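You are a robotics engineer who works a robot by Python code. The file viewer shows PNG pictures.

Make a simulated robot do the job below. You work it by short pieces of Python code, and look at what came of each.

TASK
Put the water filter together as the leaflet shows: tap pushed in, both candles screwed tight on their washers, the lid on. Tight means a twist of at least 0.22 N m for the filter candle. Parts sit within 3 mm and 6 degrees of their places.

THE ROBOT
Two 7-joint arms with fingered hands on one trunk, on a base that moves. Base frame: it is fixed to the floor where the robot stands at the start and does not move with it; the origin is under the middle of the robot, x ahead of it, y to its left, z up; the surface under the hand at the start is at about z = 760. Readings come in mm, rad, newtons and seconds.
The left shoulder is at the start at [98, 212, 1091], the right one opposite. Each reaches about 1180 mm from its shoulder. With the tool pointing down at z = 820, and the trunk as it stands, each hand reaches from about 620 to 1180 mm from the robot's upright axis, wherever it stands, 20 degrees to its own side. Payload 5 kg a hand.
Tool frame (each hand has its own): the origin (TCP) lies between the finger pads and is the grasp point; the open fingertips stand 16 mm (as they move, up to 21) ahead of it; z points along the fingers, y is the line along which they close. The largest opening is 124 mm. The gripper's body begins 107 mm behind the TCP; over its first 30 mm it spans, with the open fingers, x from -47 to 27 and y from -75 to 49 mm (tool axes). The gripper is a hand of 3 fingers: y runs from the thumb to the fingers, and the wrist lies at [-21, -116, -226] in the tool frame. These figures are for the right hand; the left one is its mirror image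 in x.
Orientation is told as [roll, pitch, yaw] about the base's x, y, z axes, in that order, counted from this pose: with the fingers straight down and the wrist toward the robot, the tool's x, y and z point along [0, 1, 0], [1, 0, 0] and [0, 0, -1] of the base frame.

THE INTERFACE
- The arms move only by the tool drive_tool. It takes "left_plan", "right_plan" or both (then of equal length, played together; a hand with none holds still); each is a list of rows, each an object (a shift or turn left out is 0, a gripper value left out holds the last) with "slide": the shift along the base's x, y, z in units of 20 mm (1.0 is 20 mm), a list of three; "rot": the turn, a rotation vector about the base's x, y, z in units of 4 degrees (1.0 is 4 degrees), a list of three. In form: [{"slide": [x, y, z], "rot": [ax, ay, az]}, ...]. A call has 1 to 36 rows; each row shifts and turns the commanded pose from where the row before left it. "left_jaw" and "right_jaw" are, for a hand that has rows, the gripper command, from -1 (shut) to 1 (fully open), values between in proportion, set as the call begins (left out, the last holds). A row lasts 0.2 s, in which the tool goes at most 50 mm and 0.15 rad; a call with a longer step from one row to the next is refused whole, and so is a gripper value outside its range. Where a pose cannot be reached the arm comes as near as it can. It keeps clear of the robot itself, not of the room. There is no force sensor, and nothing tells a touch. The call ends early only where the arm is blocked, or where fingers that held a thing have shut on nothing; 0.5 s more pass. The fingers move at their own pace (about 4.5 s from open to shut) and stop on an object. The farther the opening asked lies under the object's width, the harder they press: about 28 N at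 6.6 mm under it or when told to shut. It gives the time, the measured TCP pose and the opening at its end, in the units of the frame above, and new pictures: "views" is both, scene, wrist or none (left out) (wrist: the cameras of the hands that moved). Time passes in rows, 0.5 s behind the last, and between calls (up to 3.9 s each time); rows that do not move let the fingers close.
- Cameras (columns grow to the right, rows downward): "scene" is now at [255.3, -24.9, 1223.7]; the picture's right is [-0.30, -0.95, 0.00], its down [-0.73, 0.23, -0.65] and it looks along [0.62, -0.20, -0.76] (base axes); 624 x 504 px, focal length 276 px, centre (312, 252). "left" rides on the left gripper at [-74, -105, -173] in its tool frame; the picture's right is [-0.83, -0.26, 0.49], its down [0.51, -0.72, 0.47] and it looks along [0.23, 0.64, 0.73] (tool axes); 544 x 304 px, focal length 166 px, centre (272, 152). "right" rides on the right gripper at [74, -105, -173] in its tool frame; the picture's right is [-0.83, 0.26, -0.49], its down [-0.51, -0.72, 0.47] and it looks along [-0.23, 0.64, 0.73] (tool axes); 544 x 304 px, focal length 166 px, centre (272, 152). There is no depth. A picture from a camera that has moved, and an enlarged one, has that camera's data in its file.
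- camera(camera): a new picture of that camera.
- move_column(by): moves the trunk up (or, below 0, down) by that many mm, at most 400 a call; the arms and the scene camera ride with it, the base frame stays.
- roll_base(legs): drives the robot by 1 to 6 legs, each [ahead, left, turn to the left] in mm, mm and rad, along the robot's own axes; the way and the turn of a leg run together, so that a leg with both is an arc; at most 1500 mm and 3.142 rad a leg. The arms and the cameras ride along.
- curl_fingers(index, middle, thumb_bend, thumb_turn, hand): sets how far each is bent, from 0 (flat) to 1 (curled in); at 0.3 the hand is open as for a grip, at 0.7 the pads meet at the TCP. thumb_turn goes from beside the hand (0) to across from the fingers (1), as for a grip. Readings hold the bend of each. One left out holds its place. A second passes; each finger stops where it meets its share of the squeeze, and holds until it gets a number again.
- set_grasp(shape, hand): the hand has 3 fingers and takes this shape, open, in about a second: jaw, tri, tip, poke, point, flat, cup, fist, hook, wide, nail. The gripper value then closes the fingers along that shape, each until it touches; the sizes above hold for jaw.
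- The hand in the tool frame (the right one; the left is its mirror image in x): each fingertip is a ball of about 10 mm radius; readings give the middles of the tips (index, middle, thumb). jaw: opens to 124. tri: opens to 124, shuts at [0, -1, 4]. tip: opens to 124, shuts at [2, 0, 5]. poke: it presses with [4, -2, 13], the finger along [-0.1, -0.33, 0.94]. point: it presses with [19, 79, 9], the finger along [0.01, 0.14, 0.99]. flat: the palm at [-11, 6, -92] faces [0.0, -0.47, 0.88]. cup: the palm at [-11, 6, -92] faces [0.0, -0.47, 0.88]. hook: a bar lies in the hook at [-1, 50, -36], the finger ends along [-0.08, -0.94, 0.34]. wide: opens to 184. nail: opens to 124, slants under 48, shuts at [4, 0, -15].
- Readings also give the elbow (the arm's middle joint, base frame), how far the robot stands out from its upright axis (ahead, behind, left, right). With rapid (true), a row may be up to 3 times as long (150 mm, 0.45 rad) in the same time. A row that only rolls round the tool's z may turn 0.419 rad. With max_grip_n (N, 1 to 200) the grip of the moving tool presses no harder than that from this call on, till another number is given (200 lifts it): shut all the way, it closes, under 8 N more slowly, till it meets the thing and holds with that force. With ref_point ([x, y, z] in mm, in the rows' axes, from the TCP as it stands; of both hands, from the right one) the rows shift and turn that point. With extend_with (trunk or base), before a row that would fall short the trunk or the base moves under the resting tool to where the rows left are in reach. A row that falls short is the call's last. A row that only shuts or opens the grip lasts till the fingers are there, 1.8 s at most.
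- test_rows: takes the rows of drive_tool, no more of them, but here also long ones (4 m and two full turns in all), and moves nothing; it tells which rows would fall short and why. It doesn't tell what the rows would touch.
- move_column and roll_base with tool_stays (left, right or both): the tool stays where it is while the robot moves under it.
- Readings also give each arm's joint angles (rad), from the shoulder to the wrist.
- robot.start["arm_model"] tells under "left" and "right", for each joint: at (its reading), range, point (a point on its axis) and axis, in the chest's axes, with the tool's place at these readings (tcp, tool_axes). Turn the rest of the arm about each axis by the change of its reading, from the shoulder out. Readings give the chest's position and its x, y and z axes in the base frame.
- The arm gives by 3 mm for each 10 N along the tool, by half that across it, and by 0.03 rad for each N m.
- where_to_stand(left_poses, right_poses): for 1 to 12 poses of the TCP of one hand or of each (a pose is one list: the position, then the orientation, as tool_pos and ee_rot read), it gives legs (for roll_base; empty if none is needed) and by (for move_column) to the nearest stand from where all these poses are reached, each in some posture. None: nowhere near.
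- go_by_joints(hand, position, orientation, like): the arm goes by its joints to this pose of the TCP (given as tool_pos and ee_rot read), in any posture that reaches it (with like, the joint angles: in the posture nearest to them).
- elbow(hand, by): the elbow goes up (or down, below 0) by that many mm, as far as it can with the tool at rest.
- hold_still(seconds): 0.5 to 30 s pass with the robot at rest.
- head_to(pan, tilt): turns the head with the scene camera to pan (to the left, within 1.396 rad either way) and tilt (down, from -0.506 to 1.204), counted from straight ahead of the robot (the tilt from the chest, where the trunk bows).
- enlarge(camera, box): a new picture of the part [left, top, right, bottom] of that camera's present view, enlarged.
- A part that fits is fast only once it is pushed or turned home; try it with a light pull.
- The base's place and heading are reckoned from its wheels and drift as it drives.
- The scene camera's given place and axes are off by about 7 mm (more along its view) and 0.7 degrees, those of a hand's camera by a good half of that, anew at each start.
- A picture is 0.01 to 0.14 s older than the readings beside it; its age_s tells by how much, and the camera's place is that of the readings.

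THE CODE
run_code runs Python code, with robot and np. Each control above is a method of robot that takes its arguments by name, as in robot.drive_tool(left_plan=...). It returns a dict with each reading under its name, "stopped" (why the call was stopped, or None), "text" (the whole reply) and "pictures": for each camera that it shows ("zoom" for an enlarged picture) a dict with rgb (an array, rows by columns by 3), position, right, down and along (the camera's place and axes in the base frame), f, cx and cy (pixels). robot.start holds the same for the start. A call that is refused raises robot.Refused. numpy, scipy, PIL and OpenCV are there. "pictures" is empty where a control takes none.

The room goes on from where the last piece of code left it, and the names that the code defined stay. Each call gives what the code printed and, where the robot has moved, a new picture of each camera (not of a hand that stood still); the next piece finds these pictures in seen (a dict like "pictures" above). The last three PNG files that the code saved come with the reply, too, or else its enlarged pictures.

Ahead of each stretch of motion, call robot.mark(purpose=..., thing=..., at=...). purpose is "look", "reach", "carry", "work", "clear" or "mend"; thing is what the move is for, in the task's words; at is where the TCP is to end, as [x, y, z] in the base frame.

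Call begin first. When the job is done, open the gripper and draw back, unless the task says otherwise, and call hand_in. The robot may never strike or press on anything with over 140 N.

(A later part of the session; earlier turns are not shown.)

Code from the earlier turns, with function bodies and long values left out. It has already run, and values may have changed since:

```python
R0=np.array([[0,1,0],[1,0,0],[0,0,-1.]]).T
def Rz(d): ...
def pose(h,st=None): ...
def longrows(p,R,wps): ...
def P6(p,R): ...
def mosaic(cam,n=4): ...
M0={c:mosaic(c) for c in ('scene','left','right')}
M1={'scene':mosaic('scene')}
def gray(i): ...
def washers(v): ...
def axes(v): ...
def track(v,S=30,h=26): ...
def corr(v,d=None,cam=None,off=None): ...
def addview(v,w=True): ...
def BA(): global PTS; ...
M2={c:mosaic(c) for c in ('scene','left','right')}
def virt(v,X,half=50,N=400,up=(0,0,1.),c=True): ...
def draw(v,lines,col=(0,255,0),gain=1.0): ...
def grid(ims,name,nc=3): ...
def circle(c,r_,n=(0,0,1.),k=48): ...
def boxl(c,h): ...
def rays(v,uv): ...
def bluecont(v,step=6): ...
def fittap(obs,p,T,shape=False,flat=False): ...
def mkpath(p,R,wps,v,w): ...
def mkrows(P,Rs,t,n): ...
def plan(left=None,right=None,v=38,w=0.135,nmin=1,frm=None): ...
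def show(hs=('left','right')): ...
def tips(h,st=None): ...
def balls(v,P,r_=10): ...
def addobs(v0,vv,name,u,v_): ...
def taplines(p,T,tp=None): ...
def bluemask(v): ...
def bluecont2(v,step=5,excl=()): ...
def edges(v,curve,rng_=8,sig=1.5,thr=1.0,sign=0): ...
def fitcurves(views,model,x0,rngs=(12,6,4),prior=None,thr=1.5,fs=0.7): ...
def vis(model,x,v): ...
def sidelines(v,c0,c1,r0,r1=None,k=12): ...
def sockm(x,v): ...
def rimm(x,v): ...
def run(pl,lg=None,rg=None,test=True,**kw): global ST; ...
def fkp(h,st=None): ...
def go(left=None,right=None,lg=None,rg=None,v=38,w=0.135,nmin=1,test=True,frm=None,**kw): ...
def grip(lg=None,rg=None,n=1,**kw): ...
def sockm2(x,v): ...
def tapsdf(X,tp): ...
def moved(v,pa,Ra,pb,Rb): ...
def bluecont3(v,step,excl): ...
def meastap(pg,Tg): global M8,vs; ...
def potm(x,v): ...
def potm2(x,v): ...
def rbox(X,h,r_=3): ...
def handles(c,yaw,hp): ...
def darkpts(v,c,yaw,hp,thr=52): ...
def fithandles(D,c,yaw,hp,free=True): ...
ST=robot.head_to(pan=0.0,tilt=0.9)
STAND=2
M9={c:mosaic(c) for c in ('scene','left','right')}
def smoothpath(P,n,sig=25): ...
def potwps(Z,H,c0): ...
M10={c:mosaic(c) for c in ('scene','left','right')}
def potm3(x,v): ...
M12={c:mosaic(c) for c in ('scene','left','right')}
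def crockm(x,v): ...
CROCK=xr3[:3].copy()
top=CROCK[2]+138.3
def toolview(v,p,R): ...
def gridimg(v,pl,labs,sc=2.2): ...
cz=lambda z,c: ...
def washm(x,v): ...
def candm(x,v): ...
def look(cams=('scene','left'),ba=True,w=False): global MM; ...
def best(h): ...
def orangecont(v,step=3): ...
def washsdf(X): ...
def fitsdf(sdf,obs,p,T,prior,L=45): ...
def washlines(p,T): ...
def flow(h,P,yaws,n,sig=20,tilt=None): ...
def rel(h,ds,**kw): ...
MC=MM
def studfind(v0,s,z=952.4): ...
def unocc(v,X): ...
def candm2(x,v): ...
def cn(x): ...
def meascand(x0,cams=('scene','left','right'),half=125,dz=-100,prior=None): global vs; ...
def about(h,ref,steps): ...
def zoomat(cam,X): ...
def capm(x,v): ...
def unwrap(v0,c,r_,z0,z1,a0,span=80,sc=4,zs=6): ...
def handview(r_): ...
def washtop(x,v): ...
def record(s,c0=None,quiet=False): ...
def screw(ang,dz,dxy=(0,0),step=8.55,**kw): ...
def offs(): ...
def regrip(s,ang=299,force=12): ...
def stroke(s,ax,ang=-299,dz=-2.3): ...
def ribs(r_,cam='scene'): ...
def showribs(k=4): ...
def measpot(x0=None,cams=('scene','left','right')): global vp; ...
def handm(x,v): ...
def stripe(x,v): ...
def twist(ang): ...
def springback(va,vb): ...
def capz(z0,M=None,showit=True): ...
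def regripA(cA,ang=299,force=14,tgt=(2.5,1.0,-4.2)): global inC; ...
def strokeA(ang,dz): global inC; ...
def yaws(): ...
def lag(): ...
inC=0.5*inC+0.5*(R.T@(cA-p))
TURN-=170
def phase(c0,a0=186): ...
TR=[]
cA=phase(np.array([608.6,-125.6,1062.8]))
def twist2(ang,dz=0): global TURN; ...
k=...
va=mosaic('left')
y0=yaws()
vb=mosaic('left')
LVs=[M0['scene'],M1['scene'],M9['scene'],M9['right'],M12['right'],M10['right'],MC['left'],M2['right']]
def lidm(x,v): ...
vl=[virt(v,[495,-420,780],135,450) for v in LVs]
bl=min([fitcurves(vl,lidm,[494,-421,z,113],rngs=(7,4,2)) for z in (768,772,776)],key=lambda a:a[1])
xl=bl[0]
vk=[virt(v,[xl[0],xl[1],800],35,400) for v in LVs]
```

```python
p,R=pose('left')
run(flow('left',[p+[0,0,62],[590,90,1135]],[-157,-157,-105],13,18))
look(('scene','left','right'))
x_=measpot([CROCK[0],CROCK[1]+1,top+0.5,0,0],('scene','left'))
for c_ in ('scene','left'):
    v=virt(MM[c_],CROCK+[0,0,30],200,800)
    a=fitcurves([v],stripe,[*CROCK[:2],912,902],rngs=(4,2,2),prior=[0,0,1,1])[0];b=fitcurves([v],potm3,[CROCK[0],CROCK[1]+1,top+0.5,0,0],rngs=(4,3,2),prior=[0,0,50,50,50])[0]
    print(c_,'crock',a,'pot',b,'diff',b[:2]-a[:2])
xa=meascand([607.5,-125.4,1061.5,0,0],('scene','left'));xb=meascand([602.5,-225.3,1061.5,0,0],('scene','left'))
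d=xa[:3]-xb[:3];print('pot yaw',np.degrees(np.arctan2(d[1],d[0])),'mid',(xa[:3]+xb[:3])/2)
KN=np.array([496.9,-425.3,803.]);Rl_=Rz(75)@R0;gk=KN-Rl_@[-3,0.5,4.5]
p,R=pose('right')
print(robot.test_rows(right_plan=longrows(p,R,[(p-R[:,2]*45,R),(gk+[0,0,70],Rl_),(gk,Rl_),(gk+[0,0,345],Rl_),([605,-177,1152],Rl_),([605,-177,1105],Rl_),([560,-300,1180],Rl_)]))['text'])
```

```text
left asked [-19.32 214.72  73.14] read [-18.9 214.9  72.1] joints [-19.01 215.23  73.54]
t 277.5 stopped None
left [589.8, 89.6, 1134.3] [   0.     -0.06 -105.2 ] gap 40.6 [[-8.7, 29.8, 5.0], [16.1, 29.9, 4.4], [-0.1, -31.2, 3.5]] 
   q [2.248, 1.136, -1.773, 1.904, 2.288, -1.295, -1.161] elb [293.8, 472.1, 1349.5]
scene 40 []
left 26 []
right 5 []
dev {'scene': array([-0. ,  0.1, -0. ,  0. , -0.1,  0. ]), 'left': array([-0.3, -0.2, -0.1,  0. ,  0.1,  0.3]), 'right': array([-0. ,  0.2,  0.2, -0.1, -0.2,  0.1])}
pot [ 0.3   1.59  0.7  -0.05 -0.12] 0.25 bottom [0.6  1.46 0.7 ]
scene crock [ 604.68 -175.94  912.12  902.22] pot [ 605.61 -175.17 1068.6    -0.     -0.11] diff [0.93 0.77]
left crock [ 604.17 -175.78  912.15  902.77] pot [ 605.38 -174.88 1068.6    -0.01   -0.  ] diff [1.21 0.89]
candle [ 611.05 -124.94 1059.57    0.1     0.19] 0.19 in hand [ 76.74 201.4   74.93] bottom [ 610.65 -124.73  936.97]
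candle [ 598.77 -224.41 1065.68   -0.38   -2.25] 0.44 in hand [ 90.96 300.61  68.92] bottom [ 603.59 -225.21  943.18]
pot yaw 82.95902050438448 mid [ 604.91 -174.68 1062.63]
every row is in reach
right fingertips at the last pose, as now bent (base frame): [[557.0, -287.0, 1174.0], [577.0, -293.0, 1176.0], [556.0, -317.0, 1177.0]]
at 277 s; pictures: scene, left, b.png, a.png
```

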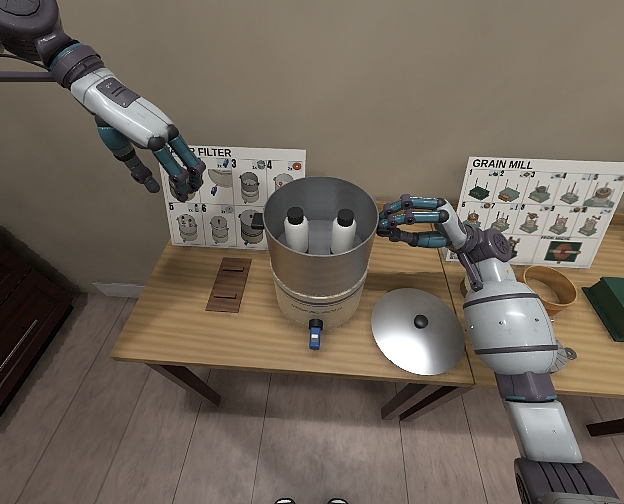

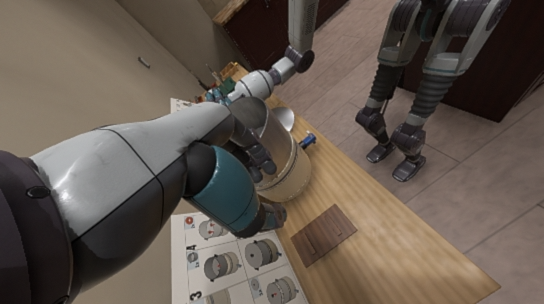

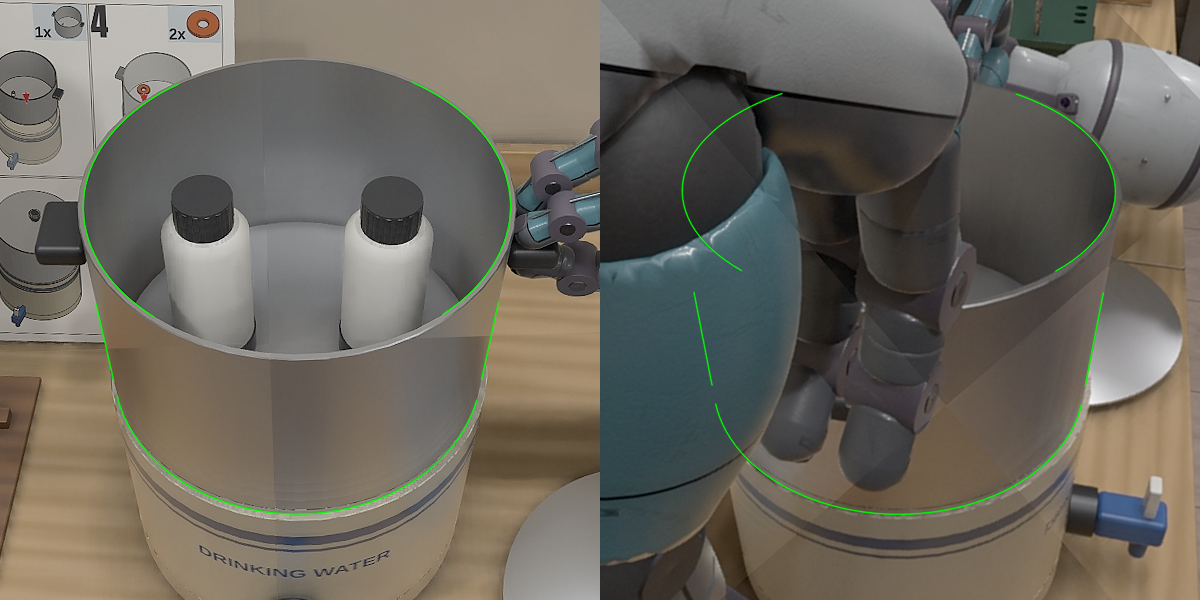

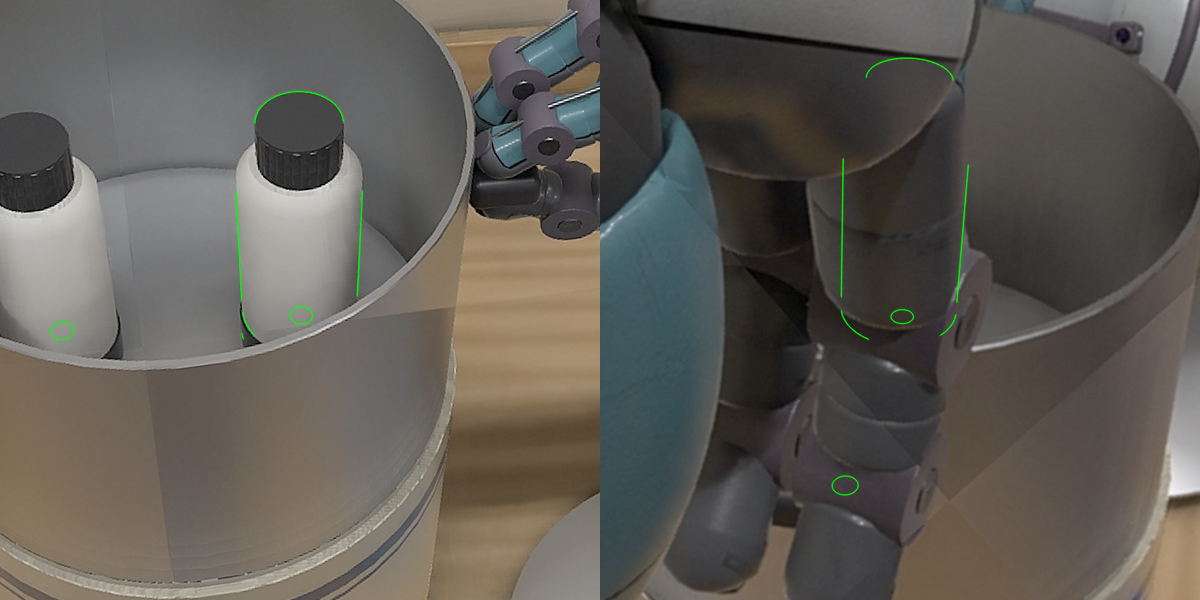

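```python
import inspect
print(pose('right'), KN, gk, Rl_)
print(ST['text'][:1500] if 'text' in ST else ST.keys())
from PIL import Image
ims=[robot.camera(camera=c)['pictures'][c]['rgb'] for c in ('scene','right','left')]
Image.fromarray(ims[0]).resize((1248,1008)).save('s.png')
Image.fromarray(np.vstack(ims[1:])).resize((1088,1216)).save('h.png')
```

```text
(array([ 596.3, -306.4, 1035.3]), array([[-1.  ,  0.01,  0.05],
       [ 0.05,  0.13,  0.99],
       [-0.  ,  0.99, -0.13]])) [ 496.9 -425.3  803. ] [ 493.87 -425.01  807.5 ] [[-0.97  0.26  0.  ]
 [ 0.26  0.97  0.  ]
 [ 0.    0.   -1.  ]]
clock: 277.5
left_tool_pos: [589.8, 89.6, 1134.3]
left_ee_rot: [0.0, -0.001, -1.836]
left_finger_gap: 40.6
left_shape: jaw
left_bend: [0.57, 0.57, 0.57, 1.0]
left_fingertips: [[-8.7, 29.8, 5.0], [16.1, 29.9, 4.4], [-0.1, -31.2, 3.5]]
left_joint angles: [2.248, 1.136, -1.773, 1.904, 2.288, -1.295, -1.161]
left_elbow: [293.8, 472.1, 1349.5]
right_tool_pos: [596.3, -306.4, 1035.3]
right_ee_rot: [-0.009, -1.439, 1.525]
right_finger_gap: 7.0
right_shape: jaw
right_bend: [0.68, 0.69, 0.66, 1.0]
right_fingertips: [[5.5, 12.2, 5.1], [-15.8, 12.1, 4.0], [-1.4, -17.2, 2.9]]
right_joint angles: [0.532, 0.401, 0.007, 1.721, -0.682, 1.339, 1.766]
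right_elbow: [169.8, -556.4, 857.5]
left joints allow a turn about the tool's z of: [2.269, -3.665]
trunk travel left (down, up): [-480.0, 84.0]
robot x, y, heading: [15.7, -160.8, 0.004]
stands out: [694.0, 260.0, 716.0, 501.0]
chest position: [52.5, -157.4, 1297.2]
chest axes: [[0.9246, 0.0026, -0.3809], [-0.0028, 1.0, 0.0], [0.3809, 0.001, 0.9246]]
head pan, tilt: [0.0, 0.902]
at 277 s; pictures: s.png, h.png
```

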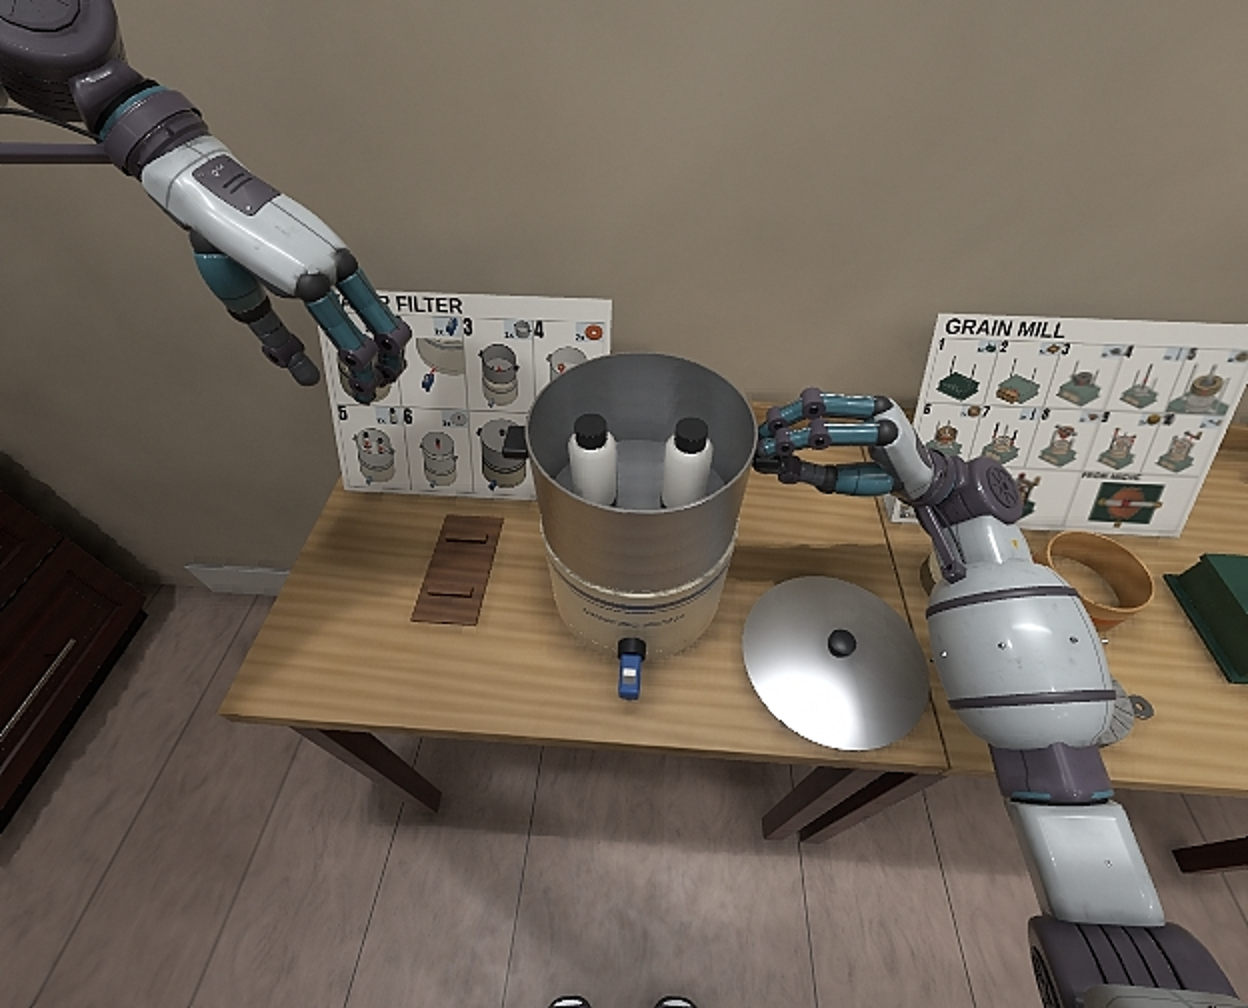

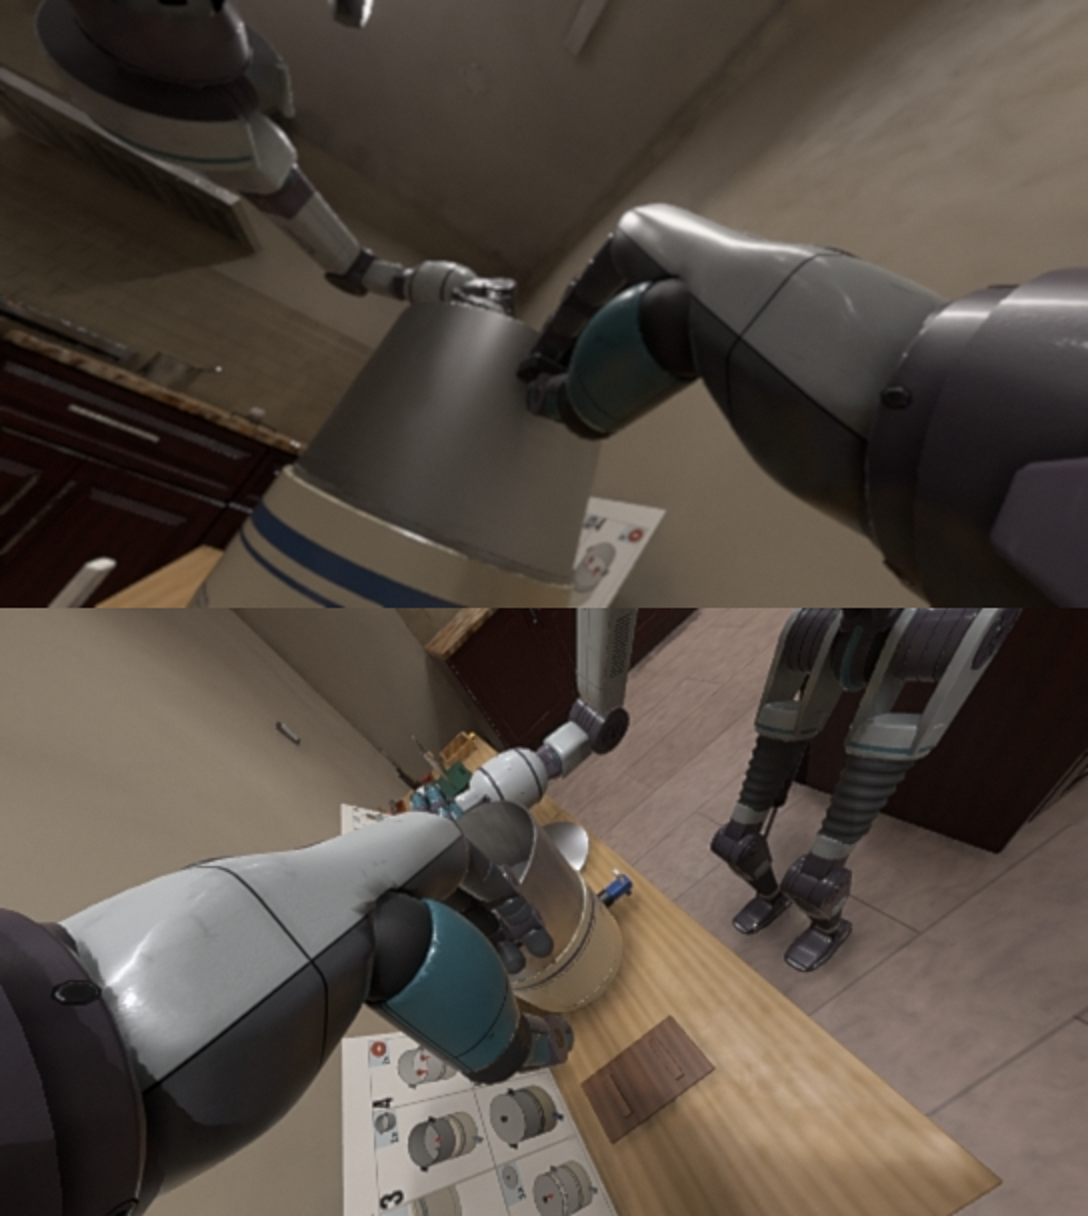

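```python
p,R=best('right')
pb=p-45*R[:,2]
pl=plan(right=[(pb,R),(gk+[0,0,60],Rl_)])
print(len(pl['right_plan']), robot.test_rows(**pl)['text'][:300])
# clearance of fingertips to the pot along the way
from scipy.spatial.transform import Rotation as Ro
q=p.copy();Q=R.copy()
for r_ in pl['right_plan']:
    q=q+20*np.array(r_.get('slide',[0,0,0]));Q=Ro.from_rotvec(np.radians(4)*np.array(r_.get('rot',[0,0,0]))).as_matrix()@Q
    pts=np.array([[9,34,5],[-16,34,5],[0,-34,4],[9,70,-50],[-16,70,-50],[0,50,-100],[74,-105,-173],[-21,-116,-226]])@Q.T+q
    print(np.round(q),np.round(np.linalg.norm(pts[:,:2]-[605.5,-175.1],axis=1)-113), np.round(pts[:,2].min()))
```

```text
13 every row is in reach
right fingertips at the last pose, as now bent (base frame): [[491.0, -413.0, 862.0], [511.0, -418.0, 863.0], [490.0, -442.0, 864.0]]
[ 594. -327. 1038.] [ 30.  30.  40.  80.  80. 132. 233. 279.] 953.0
[ 589. -353. 1035.] [ 55.  55.  68. 103. 102. 155. 263. 309.] 961.0
[ 580. -360. 1019.] [ 59.  58.  80. 100.  99. 153. 280. 324.] 974.0
[ 571. -367. 1003.] [ 64.  62.  93.  97.  96. 150. 293. 335.] 971.0
[ 561. -374.  987.] [ 69.  66. 106.  95.  93. 146. 302. 342.] 956.0
[ 552. -380.  971.] [ 75.  72. 118.  92.  90. 142. 309. 345.] 943.0
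[ 543. -387.  955.] [ 81.  78. 131.  90.  87. 136. 312. 343.] 929.0
[ 534. -394.  939.] [ 88.  85. 143.  89.  86. 131. 312. 338.] 917.0
[ 525. -401.  923.] [ 96.  93. 155.  88.  84. 126. 308. 329.] 904.0
[ 516. -408.  907.] [105. 101. 167.  88.  84. 121. 303. 316.] 892.0
[ 506. -415.  891.] [114. 110. 179.  90.  85. 117. 295. 301.] 880.0
[ 497. -422.  875.] [124. 120. 190.  93.  88. 113. 285. 283.] 869.0
[ 493. -425.  867.] [129. 125. 194.  94.  89. 112. 280. 274.] 862.0
at 277 s; pictures: scene
```

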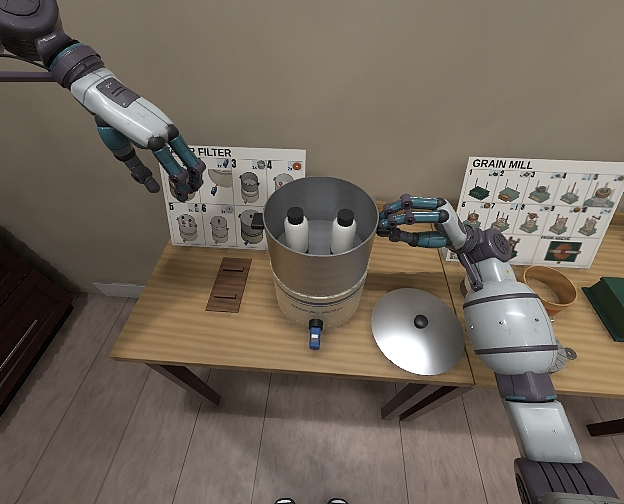

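```python
robot.mark(purpose='clear',thing='upper pot',at=pb.tolist())
grip(rg=24,n=2)
robot.mark(purpose='reach',thing='lid',at=gk.tolist())
go(right=[(pb,R),(gk+[0,0,55],Rl_)],rg=48)
look(('scene','right','left'))
vl=[virt(MM[c],[496.8,-425.2,771],150,600) for c in ('scene','right')]
xl,e,n=fitcurves(vl,lidm,[496.8,-425.2,771,115],rngs=(7,4,2));print(xl,e,n)
kn=lambda c:[circle(np.r_[c[:2],z],r) for z,r in ((810,16),(800,16),(787,11))]
vk=[virt(MM[c],KN,50,600) for c in ('scene','right')]
grid([draw(v,vis(lidm,xl,v),gain=1.2) for v in vl]+[draw(v,kn(KN),gain=1.5) for v in vk],'a.png',2)
xp=measpot([605.5,-175.1,1068.7,0,0],('scene','right'))
```

```text
right asked [0 0 0] read [-1.   1.3 -2. ] joints [ 0.19  0.89 -0.9 ]
t 278.8 stopped None
right [595.3, -305.1, 1033.3] [ -0.23 -82.05  87.03] gap 25.7 [[8.0, 21.8, 4.4], [-15.4, 23.1, 5.6], [-1.0, -23.0, 3.3]] 
   q [0.532, 0.403, 0.005, 1.723, -0.686, 1.337, 1.766] elb [169.1, -558.5, 861.2]
right asked [-101.43 -119.91 -170.8 ] read [-102.5 -119.4 -168.9] joints [-102.79 -121.   -169.3 ]
t 281.9 stopped None
right [492.8, -424.5, 864.4] [-0.23 -0.06 74.83] gap 46.7 [[8.0, 33.3, 5.4], [-14.7, 34.0, 5.2], [0.2, -34.0, 3.8]] 
   q [0.415, 1.072, -0.248, 2.183, -1.696, 1.18, 2.429] elb [113.2, -789.3, 1054.7]
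scene 40 []
right 0 []
left 26 []
dev {'scene': array([-0. ,  0. , -0. , -0. , -0. ,  0.1]), 'right': array([0., 0., 0., 0., 0., 0.]), 'left': array([-0.2,  0.1,  0.2, -0.2,  0. ,  0.4])}
[ 496.25 -425.7   771.04  115.36] 0.41 216
pot [ 0.21  1.49  0.65  0.04 -0.19] 0.26 bottom [0.66 1.58 0.65]
at 282 s; pictures: scene, right, a.png, b.png
```

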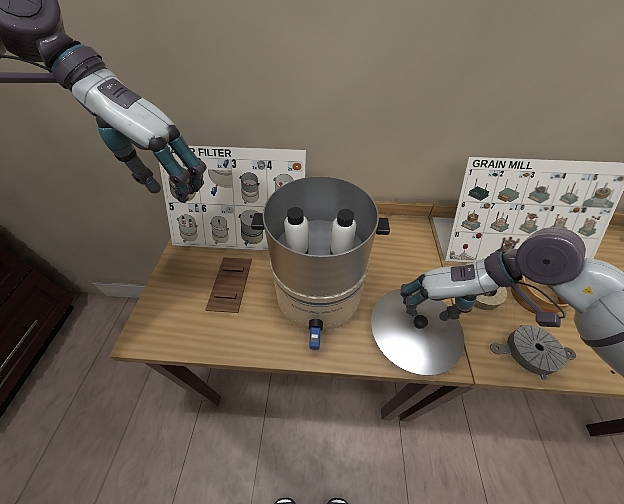

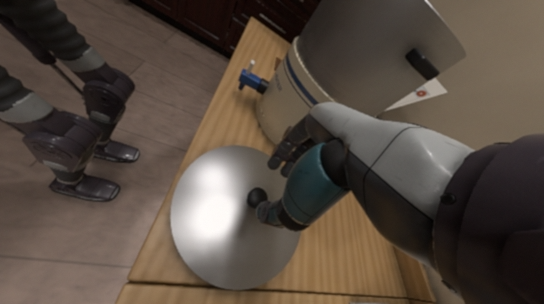

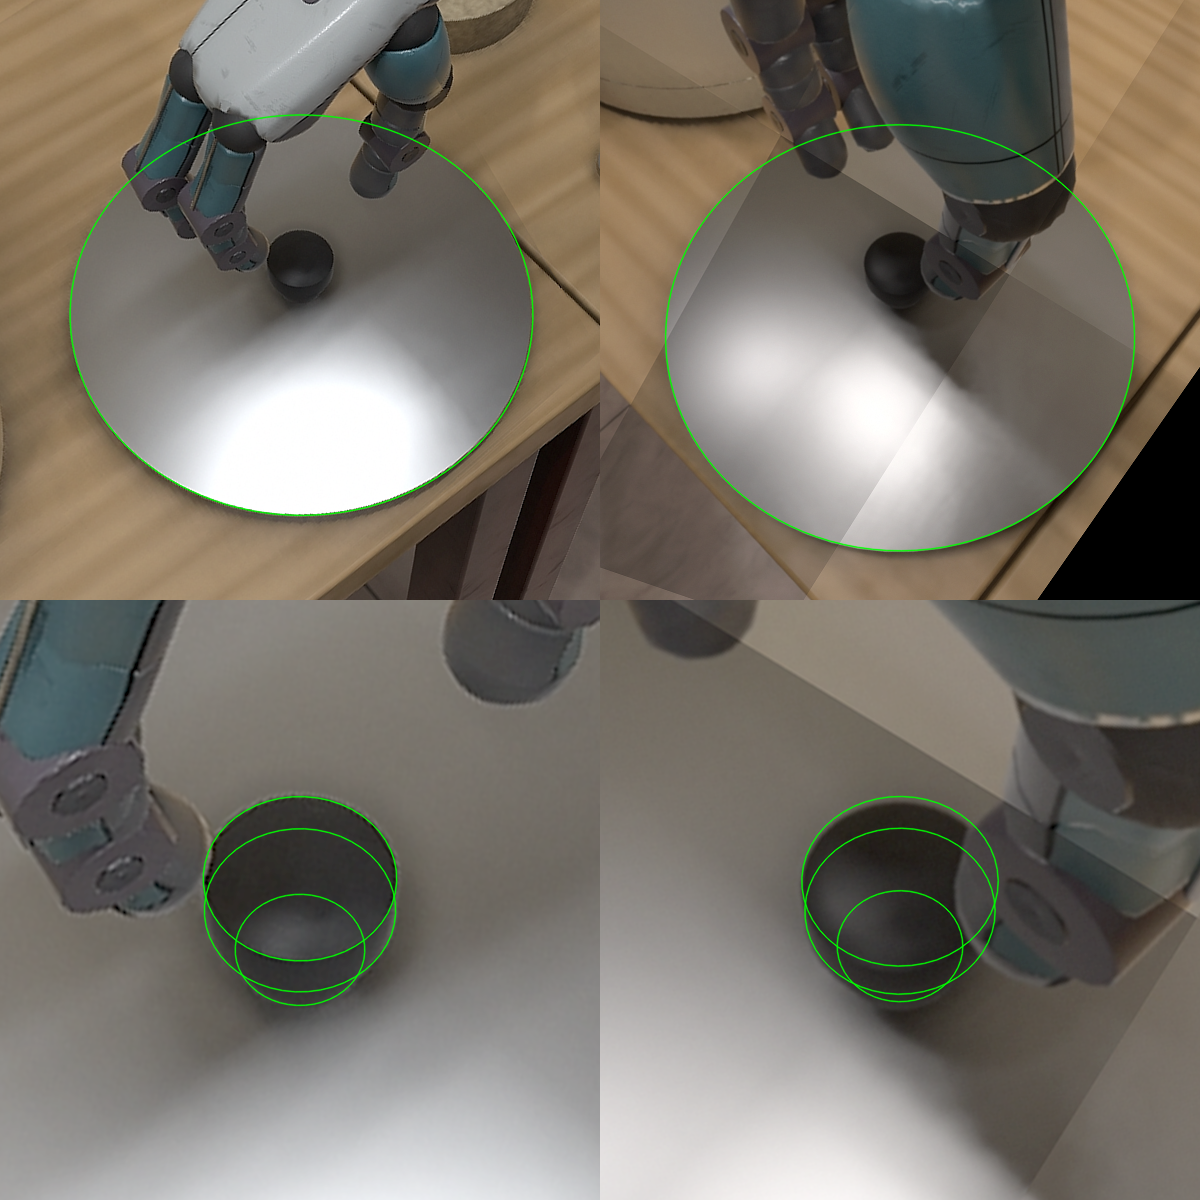

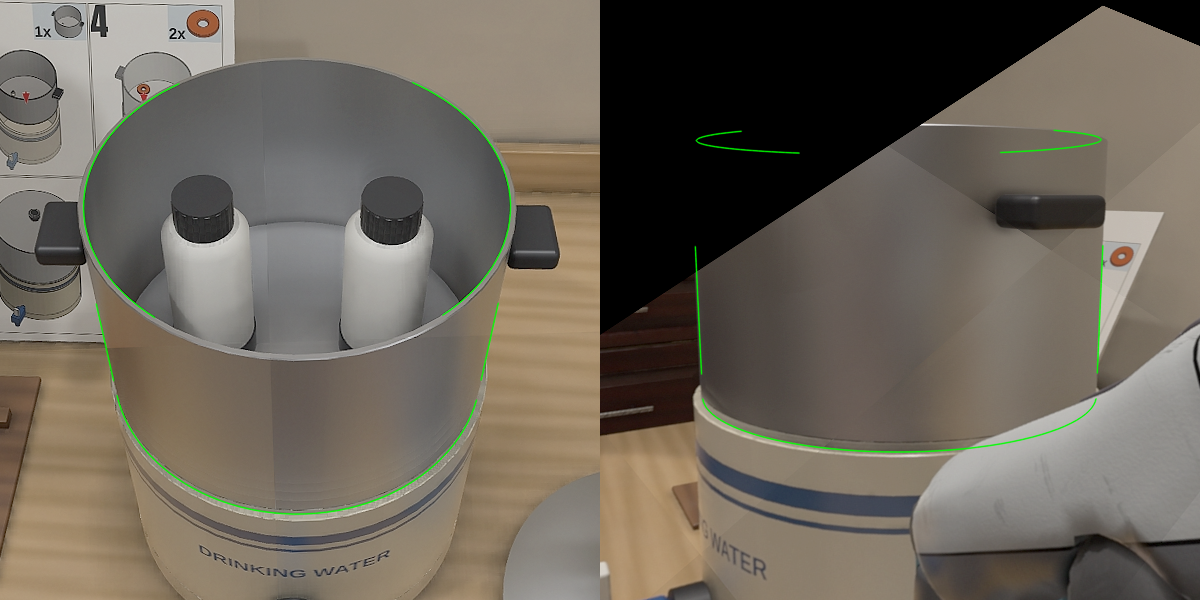

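```python
gk2=gk+[-0.3,-0.2,-0.7]
robot.mark(purpose='reach',thing='lid',at=gk2.tolist())
go(right=[(gk2,None)],frm={'right':best('right')},nmin=3)
grip(rg=0,n=2,max_grip_n=25)
print(tips('right'))
look(('scene','right'),ba=False)
vl=[virt(MM[c],[496.8,-425.2,771],150,600) for c in ('scene','right')]
xl2,e,n=fitcurves(vl,lidm,[496.8,-425.2,771,115],rngs=(7,4,2));print(xl2,e,n)
vk=[virt(MM[c],KN,50,600) for c in ('scene','right')]
grid([draw(v,vis(lidm,xl2,v),gain=1.2) for v in vl]+[draw(v,[],gain=1.6) for v in vk],'a.png',2)
```

```text
right asked [  1.15   0.05 -57.86] read [  1.8  -1.7 -58.9] joints [  1.01  -0.55 -59.1 ]
t 283.0 stopped None
right [494.6, -426.2, 805.5] [-0.11 -0.17 74.83] gap 46.7 [[8.0, 33.3, 5.4], [-14.7, 34.0, 5.2], [0.2, -34.0, 3.8]] 
   q [0.379, 1.021, -0.297, 2.108, -1.749, 1.131, 2.351] elb [105.9, -773.5, 1030.5]
right asked [0 0 0] read [ 0.4 -0.1 -0.8] joints [ 0.77 -0.14 -0.13]
t 284.9 stopped None
right [495.0, -426.3, 804.7] [-0.17 -0.17 74.71] gap 23.9 [[8.4, 22.1, 4.2], [-16.9, 20.5, 5.0], [-0.4, -22.2, 3.6]] 
   q [0.379, 1.021, -0.297, 2.108, -1.751, 1.129, 2.351] elb [102.8, -770.6, 1029.9]
[[ 492.74 -402.76  800.54]
 [ 516.73 -410.97  799.81]
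 [ 489.55 -447.81  801.03]]
[ 495.82 -424.67  771.98  115.02] 0.46 212
at 285 s; pictures: scene, right, a.png
```

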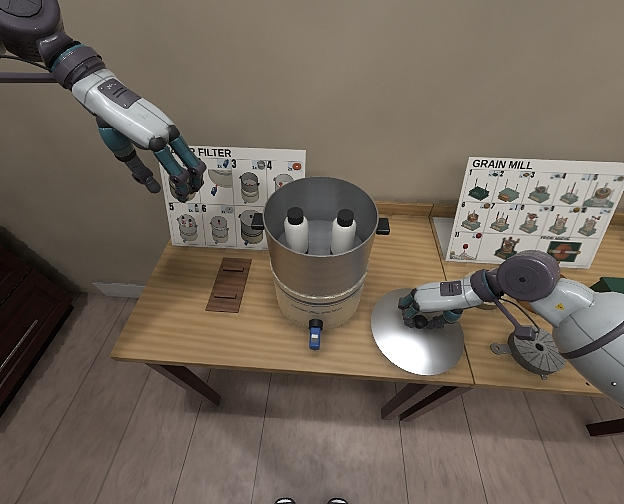

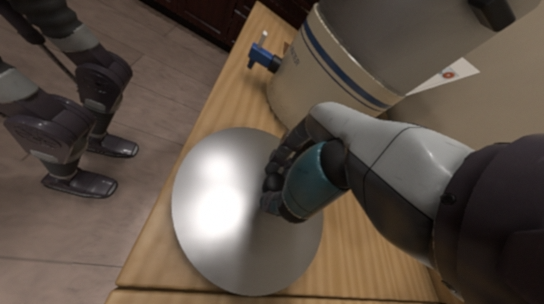

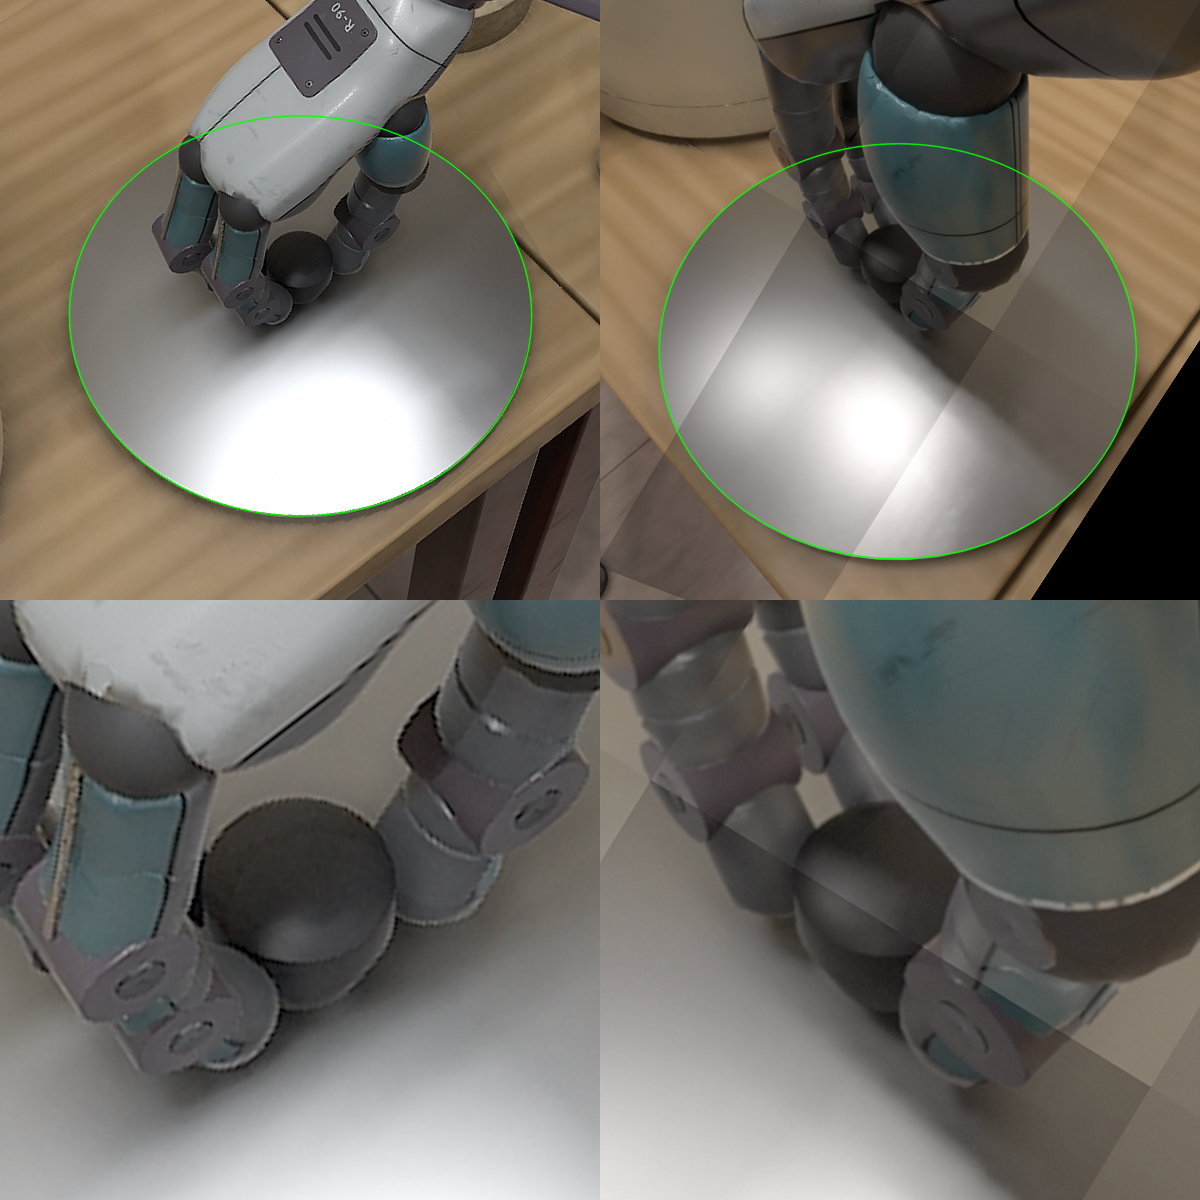

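```python
p,R=best('right');PG=p.copy()
off=p[:2]-np.array([496.2,-425.2]);print(off,p)
tgt=np.r_[np.array([605.4,-175.2])+off,1130]
Z=smoothpath([[*p,0,0],[*(p+[0,0,40]),0,0],[p[0]-6,p[1]-12,1080,0,0],[p[0]-2,p[1]-4,1150,0,0],[tgt[0]-8,tgt[1]-20,1152,0,0],[*tgt,0,0]],22,20)
print(np.round(Z[:,:3]))
pl={'right_plan':longrows(p,R,[(z[:3],R) for z in Z[1:]])}
print(max(np.linalg.norm(r_['slide'])*20 for r_ in pl['right_plan']))
for z in Z:
    if z[2]<1125: assert np.linalg.norm(z[:2]-off-[605.4,-175.2])>250
robot.mark(purpose='carry',thing='lid',at=[tgt[0],tgt[1],1105])
run(pl)
look(('scene','right','left'))
def lid5(x,v):
    n=np.array([np.sin(np.radians(x[3])),np.sin(np.radians(x[4])),1.]);n/=np.linalg.norm(n)
    return [(circle(np.array(x[:3]),115.2,n,120),True)]
c0=np.r_[best('right')[0][:2]-off,best('right')[0][2]-PG[2]+771]
vl=[virt(MM[c],c0,150,600) for c in ('scene','right','left')]
x5,e,n=fitcurves(vl,lid5,[*c0,0,0],rngs=(9,4,2));print(c0,x5,e,n)
grid([draw(v,vis(lid5,x5,v),gain=1.2) for v in vl]+[draw(v,[],gain=1.4) for v in vl],'a.png',3)
```

```text
[-1.78 -1.3 ] [ 494.42 -426.5   805.2 ]
[[ 494. -426.  805.]
 [ 494. -427.  813.]
 [ 494. -427.  831.]
 [ 494. -427.  861.]
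 [ 493. -429.  894.]
 [ 492. -431.  926.]
 [ 492. -432.  959.]
 [ 491. -434.  992.]
 [ 490. -436. 1024.]
 [ 489. -437. 1057.]
 [ 489. -437. 1090.]
 [ 491. -433. 1122.]
 [ 496. -421. 1144.]
 [ 508. -396. 1150.]
 [ 521. -366. 1151.]
 [ 534. -336. 1151.]
 [ 547. -306. 1151.]
 [ 560. -276. 1151.]
 [ 574. -246. 1152.]
 [ 587. -217. 1151.]
 [ 597. -193. 1144.]
 [ 602. -181. 1134.]
 [ 604. -176. 1130.]]
32.7616556112969
right asked [109.2 250.  324.8] read [109.8 249.4 325.5] joints [111.84 249.5  325.99]
t 290.0 stopped None
right [604.8, -176.9, 1130.2] [-0.11 -0.06 74.71] gap 22.7 [[9.6, 21.7, 4.7], [-15.4, 20.0, 5.6], [0.1, -20.6, 2.6]] 
   q [1.248, 0.386, -0.476, 2.068, -1.876, 1.831, 3.002] elb [432.5, -536.1, 1022.7]
scene 38 []
right 2 []
left 25 []
dev {'scene': array([ 0.,  0., -0., -0., -0.,  0.]), 'right': array([ 0.2, -0.4, -0.1,  0.8,  0.5,  0. ]), 'left': array([ 0.3, -0.4,  0.1,  0.6,  0. , -0.4])}
[ 607.02 -175.75 1096.74] [ 606.65 -174.29 1096.73    0.21    0.27] 0.39 292
at 290 s; pictures: scene, right, a.png
```

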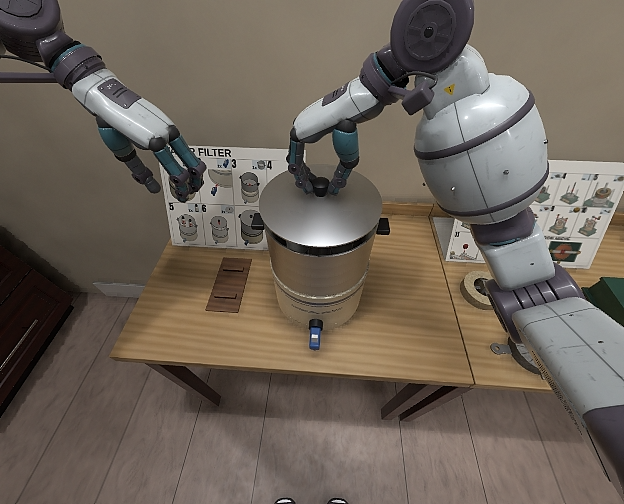

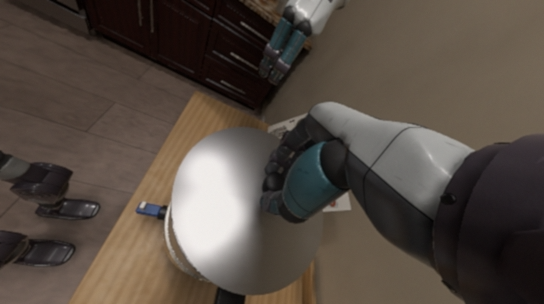

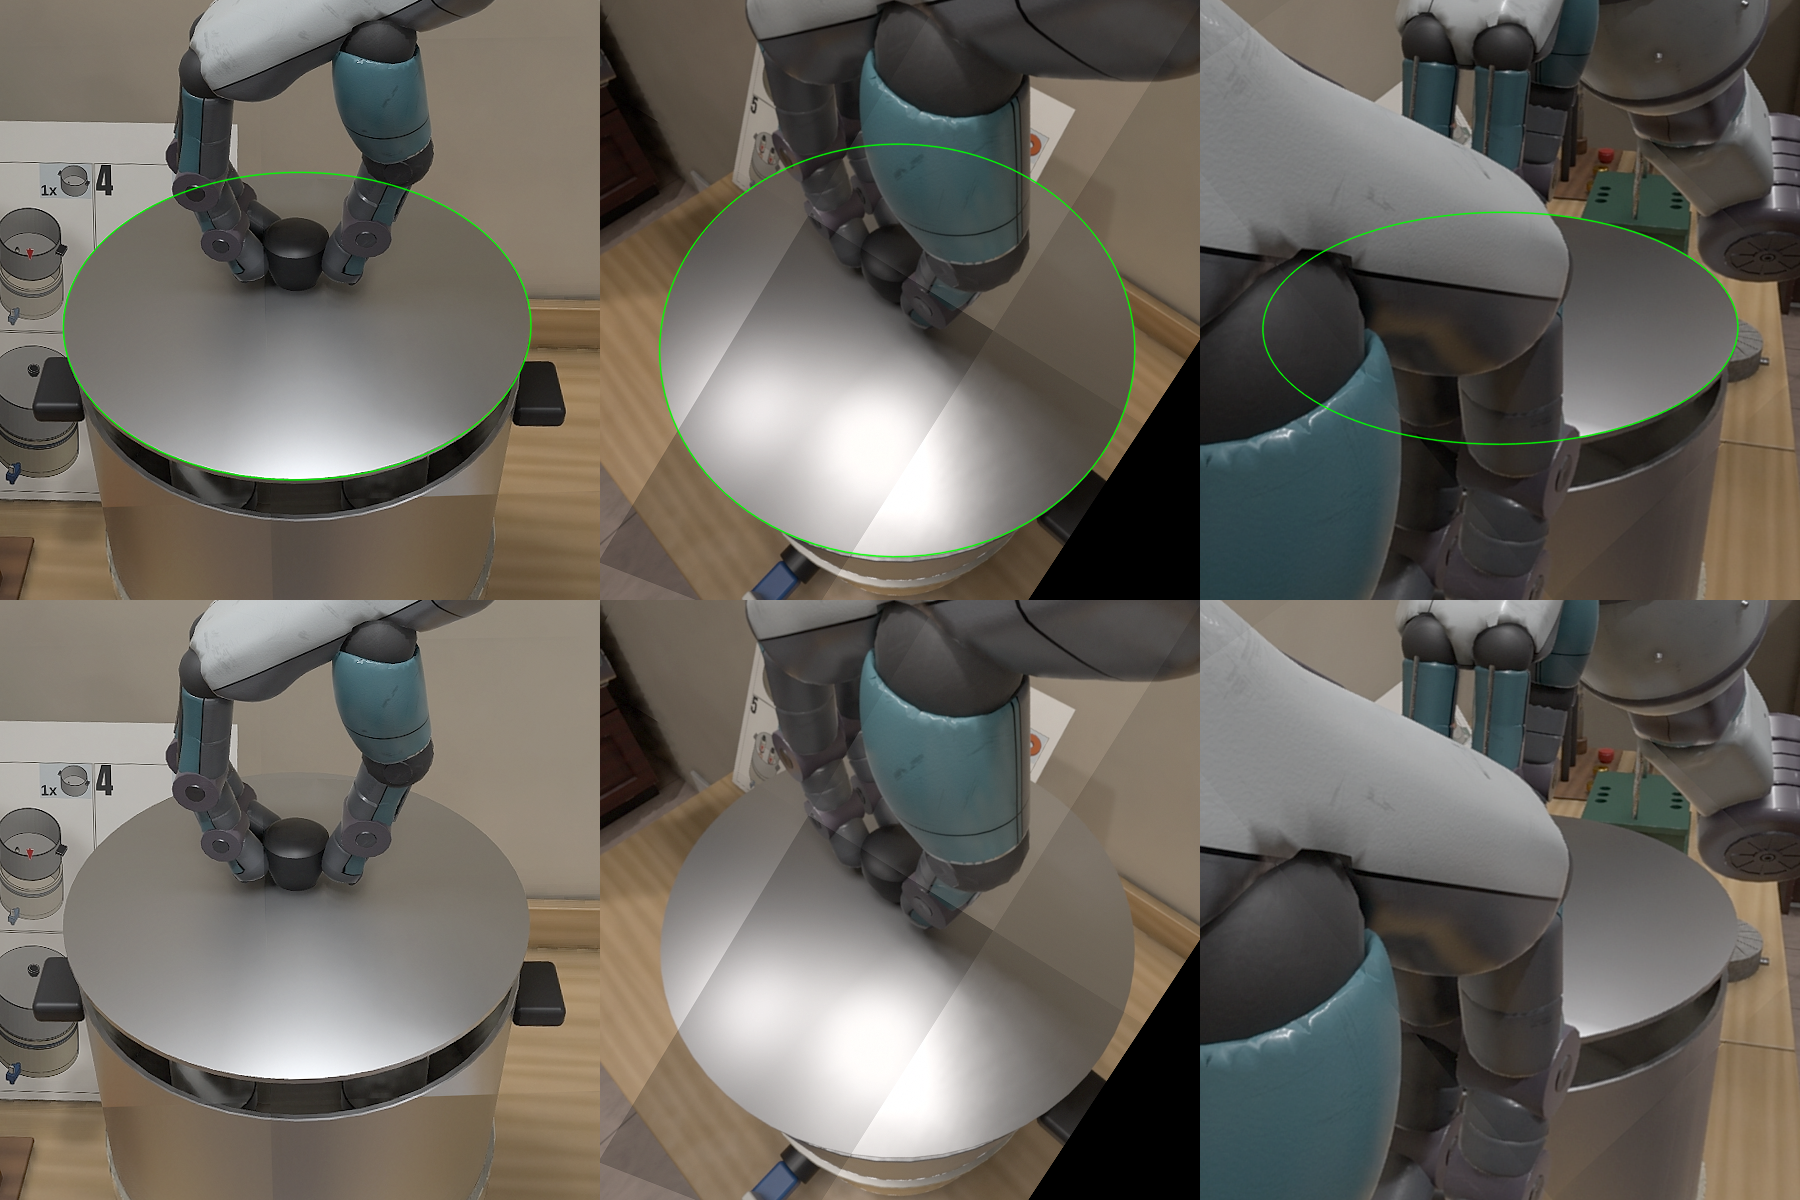

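```python
rel('right',[[-1.2,-0.8,-8],[0,0,-6],[0,0,-4],[0,0,-3],[0,0,-3],[0,0,-2]])
look(('scene','right','left'))
c0=np.r_[best('right')[0][:2]-off,best('right')[0][2]-PG[2]+771]
vl=[virt(MM[c],c0,150,600) for c in ('scene','right','left')]
x5,e,n=fitcurves(vl,lid5,[*c0,0,0],rngs=(7,4,2));print(c0,x5,e,n)
grid([draw(v,vis(lid5,x5,v),gain=1.2) for v in vl]+[draw(v,[],gain=1.4) for v in vl],'a.png',3)
```

```text
right asked [ -1.2  -0.8 -26. ] read [ -1.2   0.1 -25.3] joints [ -1.02  -0.57 -25.09]
t 291.5 stopped None
right [603.6, -176.8, 1104.9] [-0.17 -0.29 74.71] gap 22.1 [[8.0, 21.9, 4.5], [-15.0, 20.1, 3.4], [0.1, -20.6, 2.6]] 
   q [1.201, 0.401, -0.485, 2.079, -1.902, 1.796, 2.972] elb [420.5, -540.3, 1004.9]
scene 39 []
right 3 []
left 26 []
dev {'scene': array([-0., -0.,  0.,  0., -0.,  0.]), 'right': array([-0.1, -0.6, -0.1,  1.1, -0.1,  0. ]), 'left': array([ 0.3, -0.2,  0.2,  0.5, -0.1, -0.4])}
[ 605.91 -175.98 1071.55] [ 605.64 -176.13 1071.38   -0.21   -0.23] 0.49 285
at 291 s; pictures: scene, right, a.png
```

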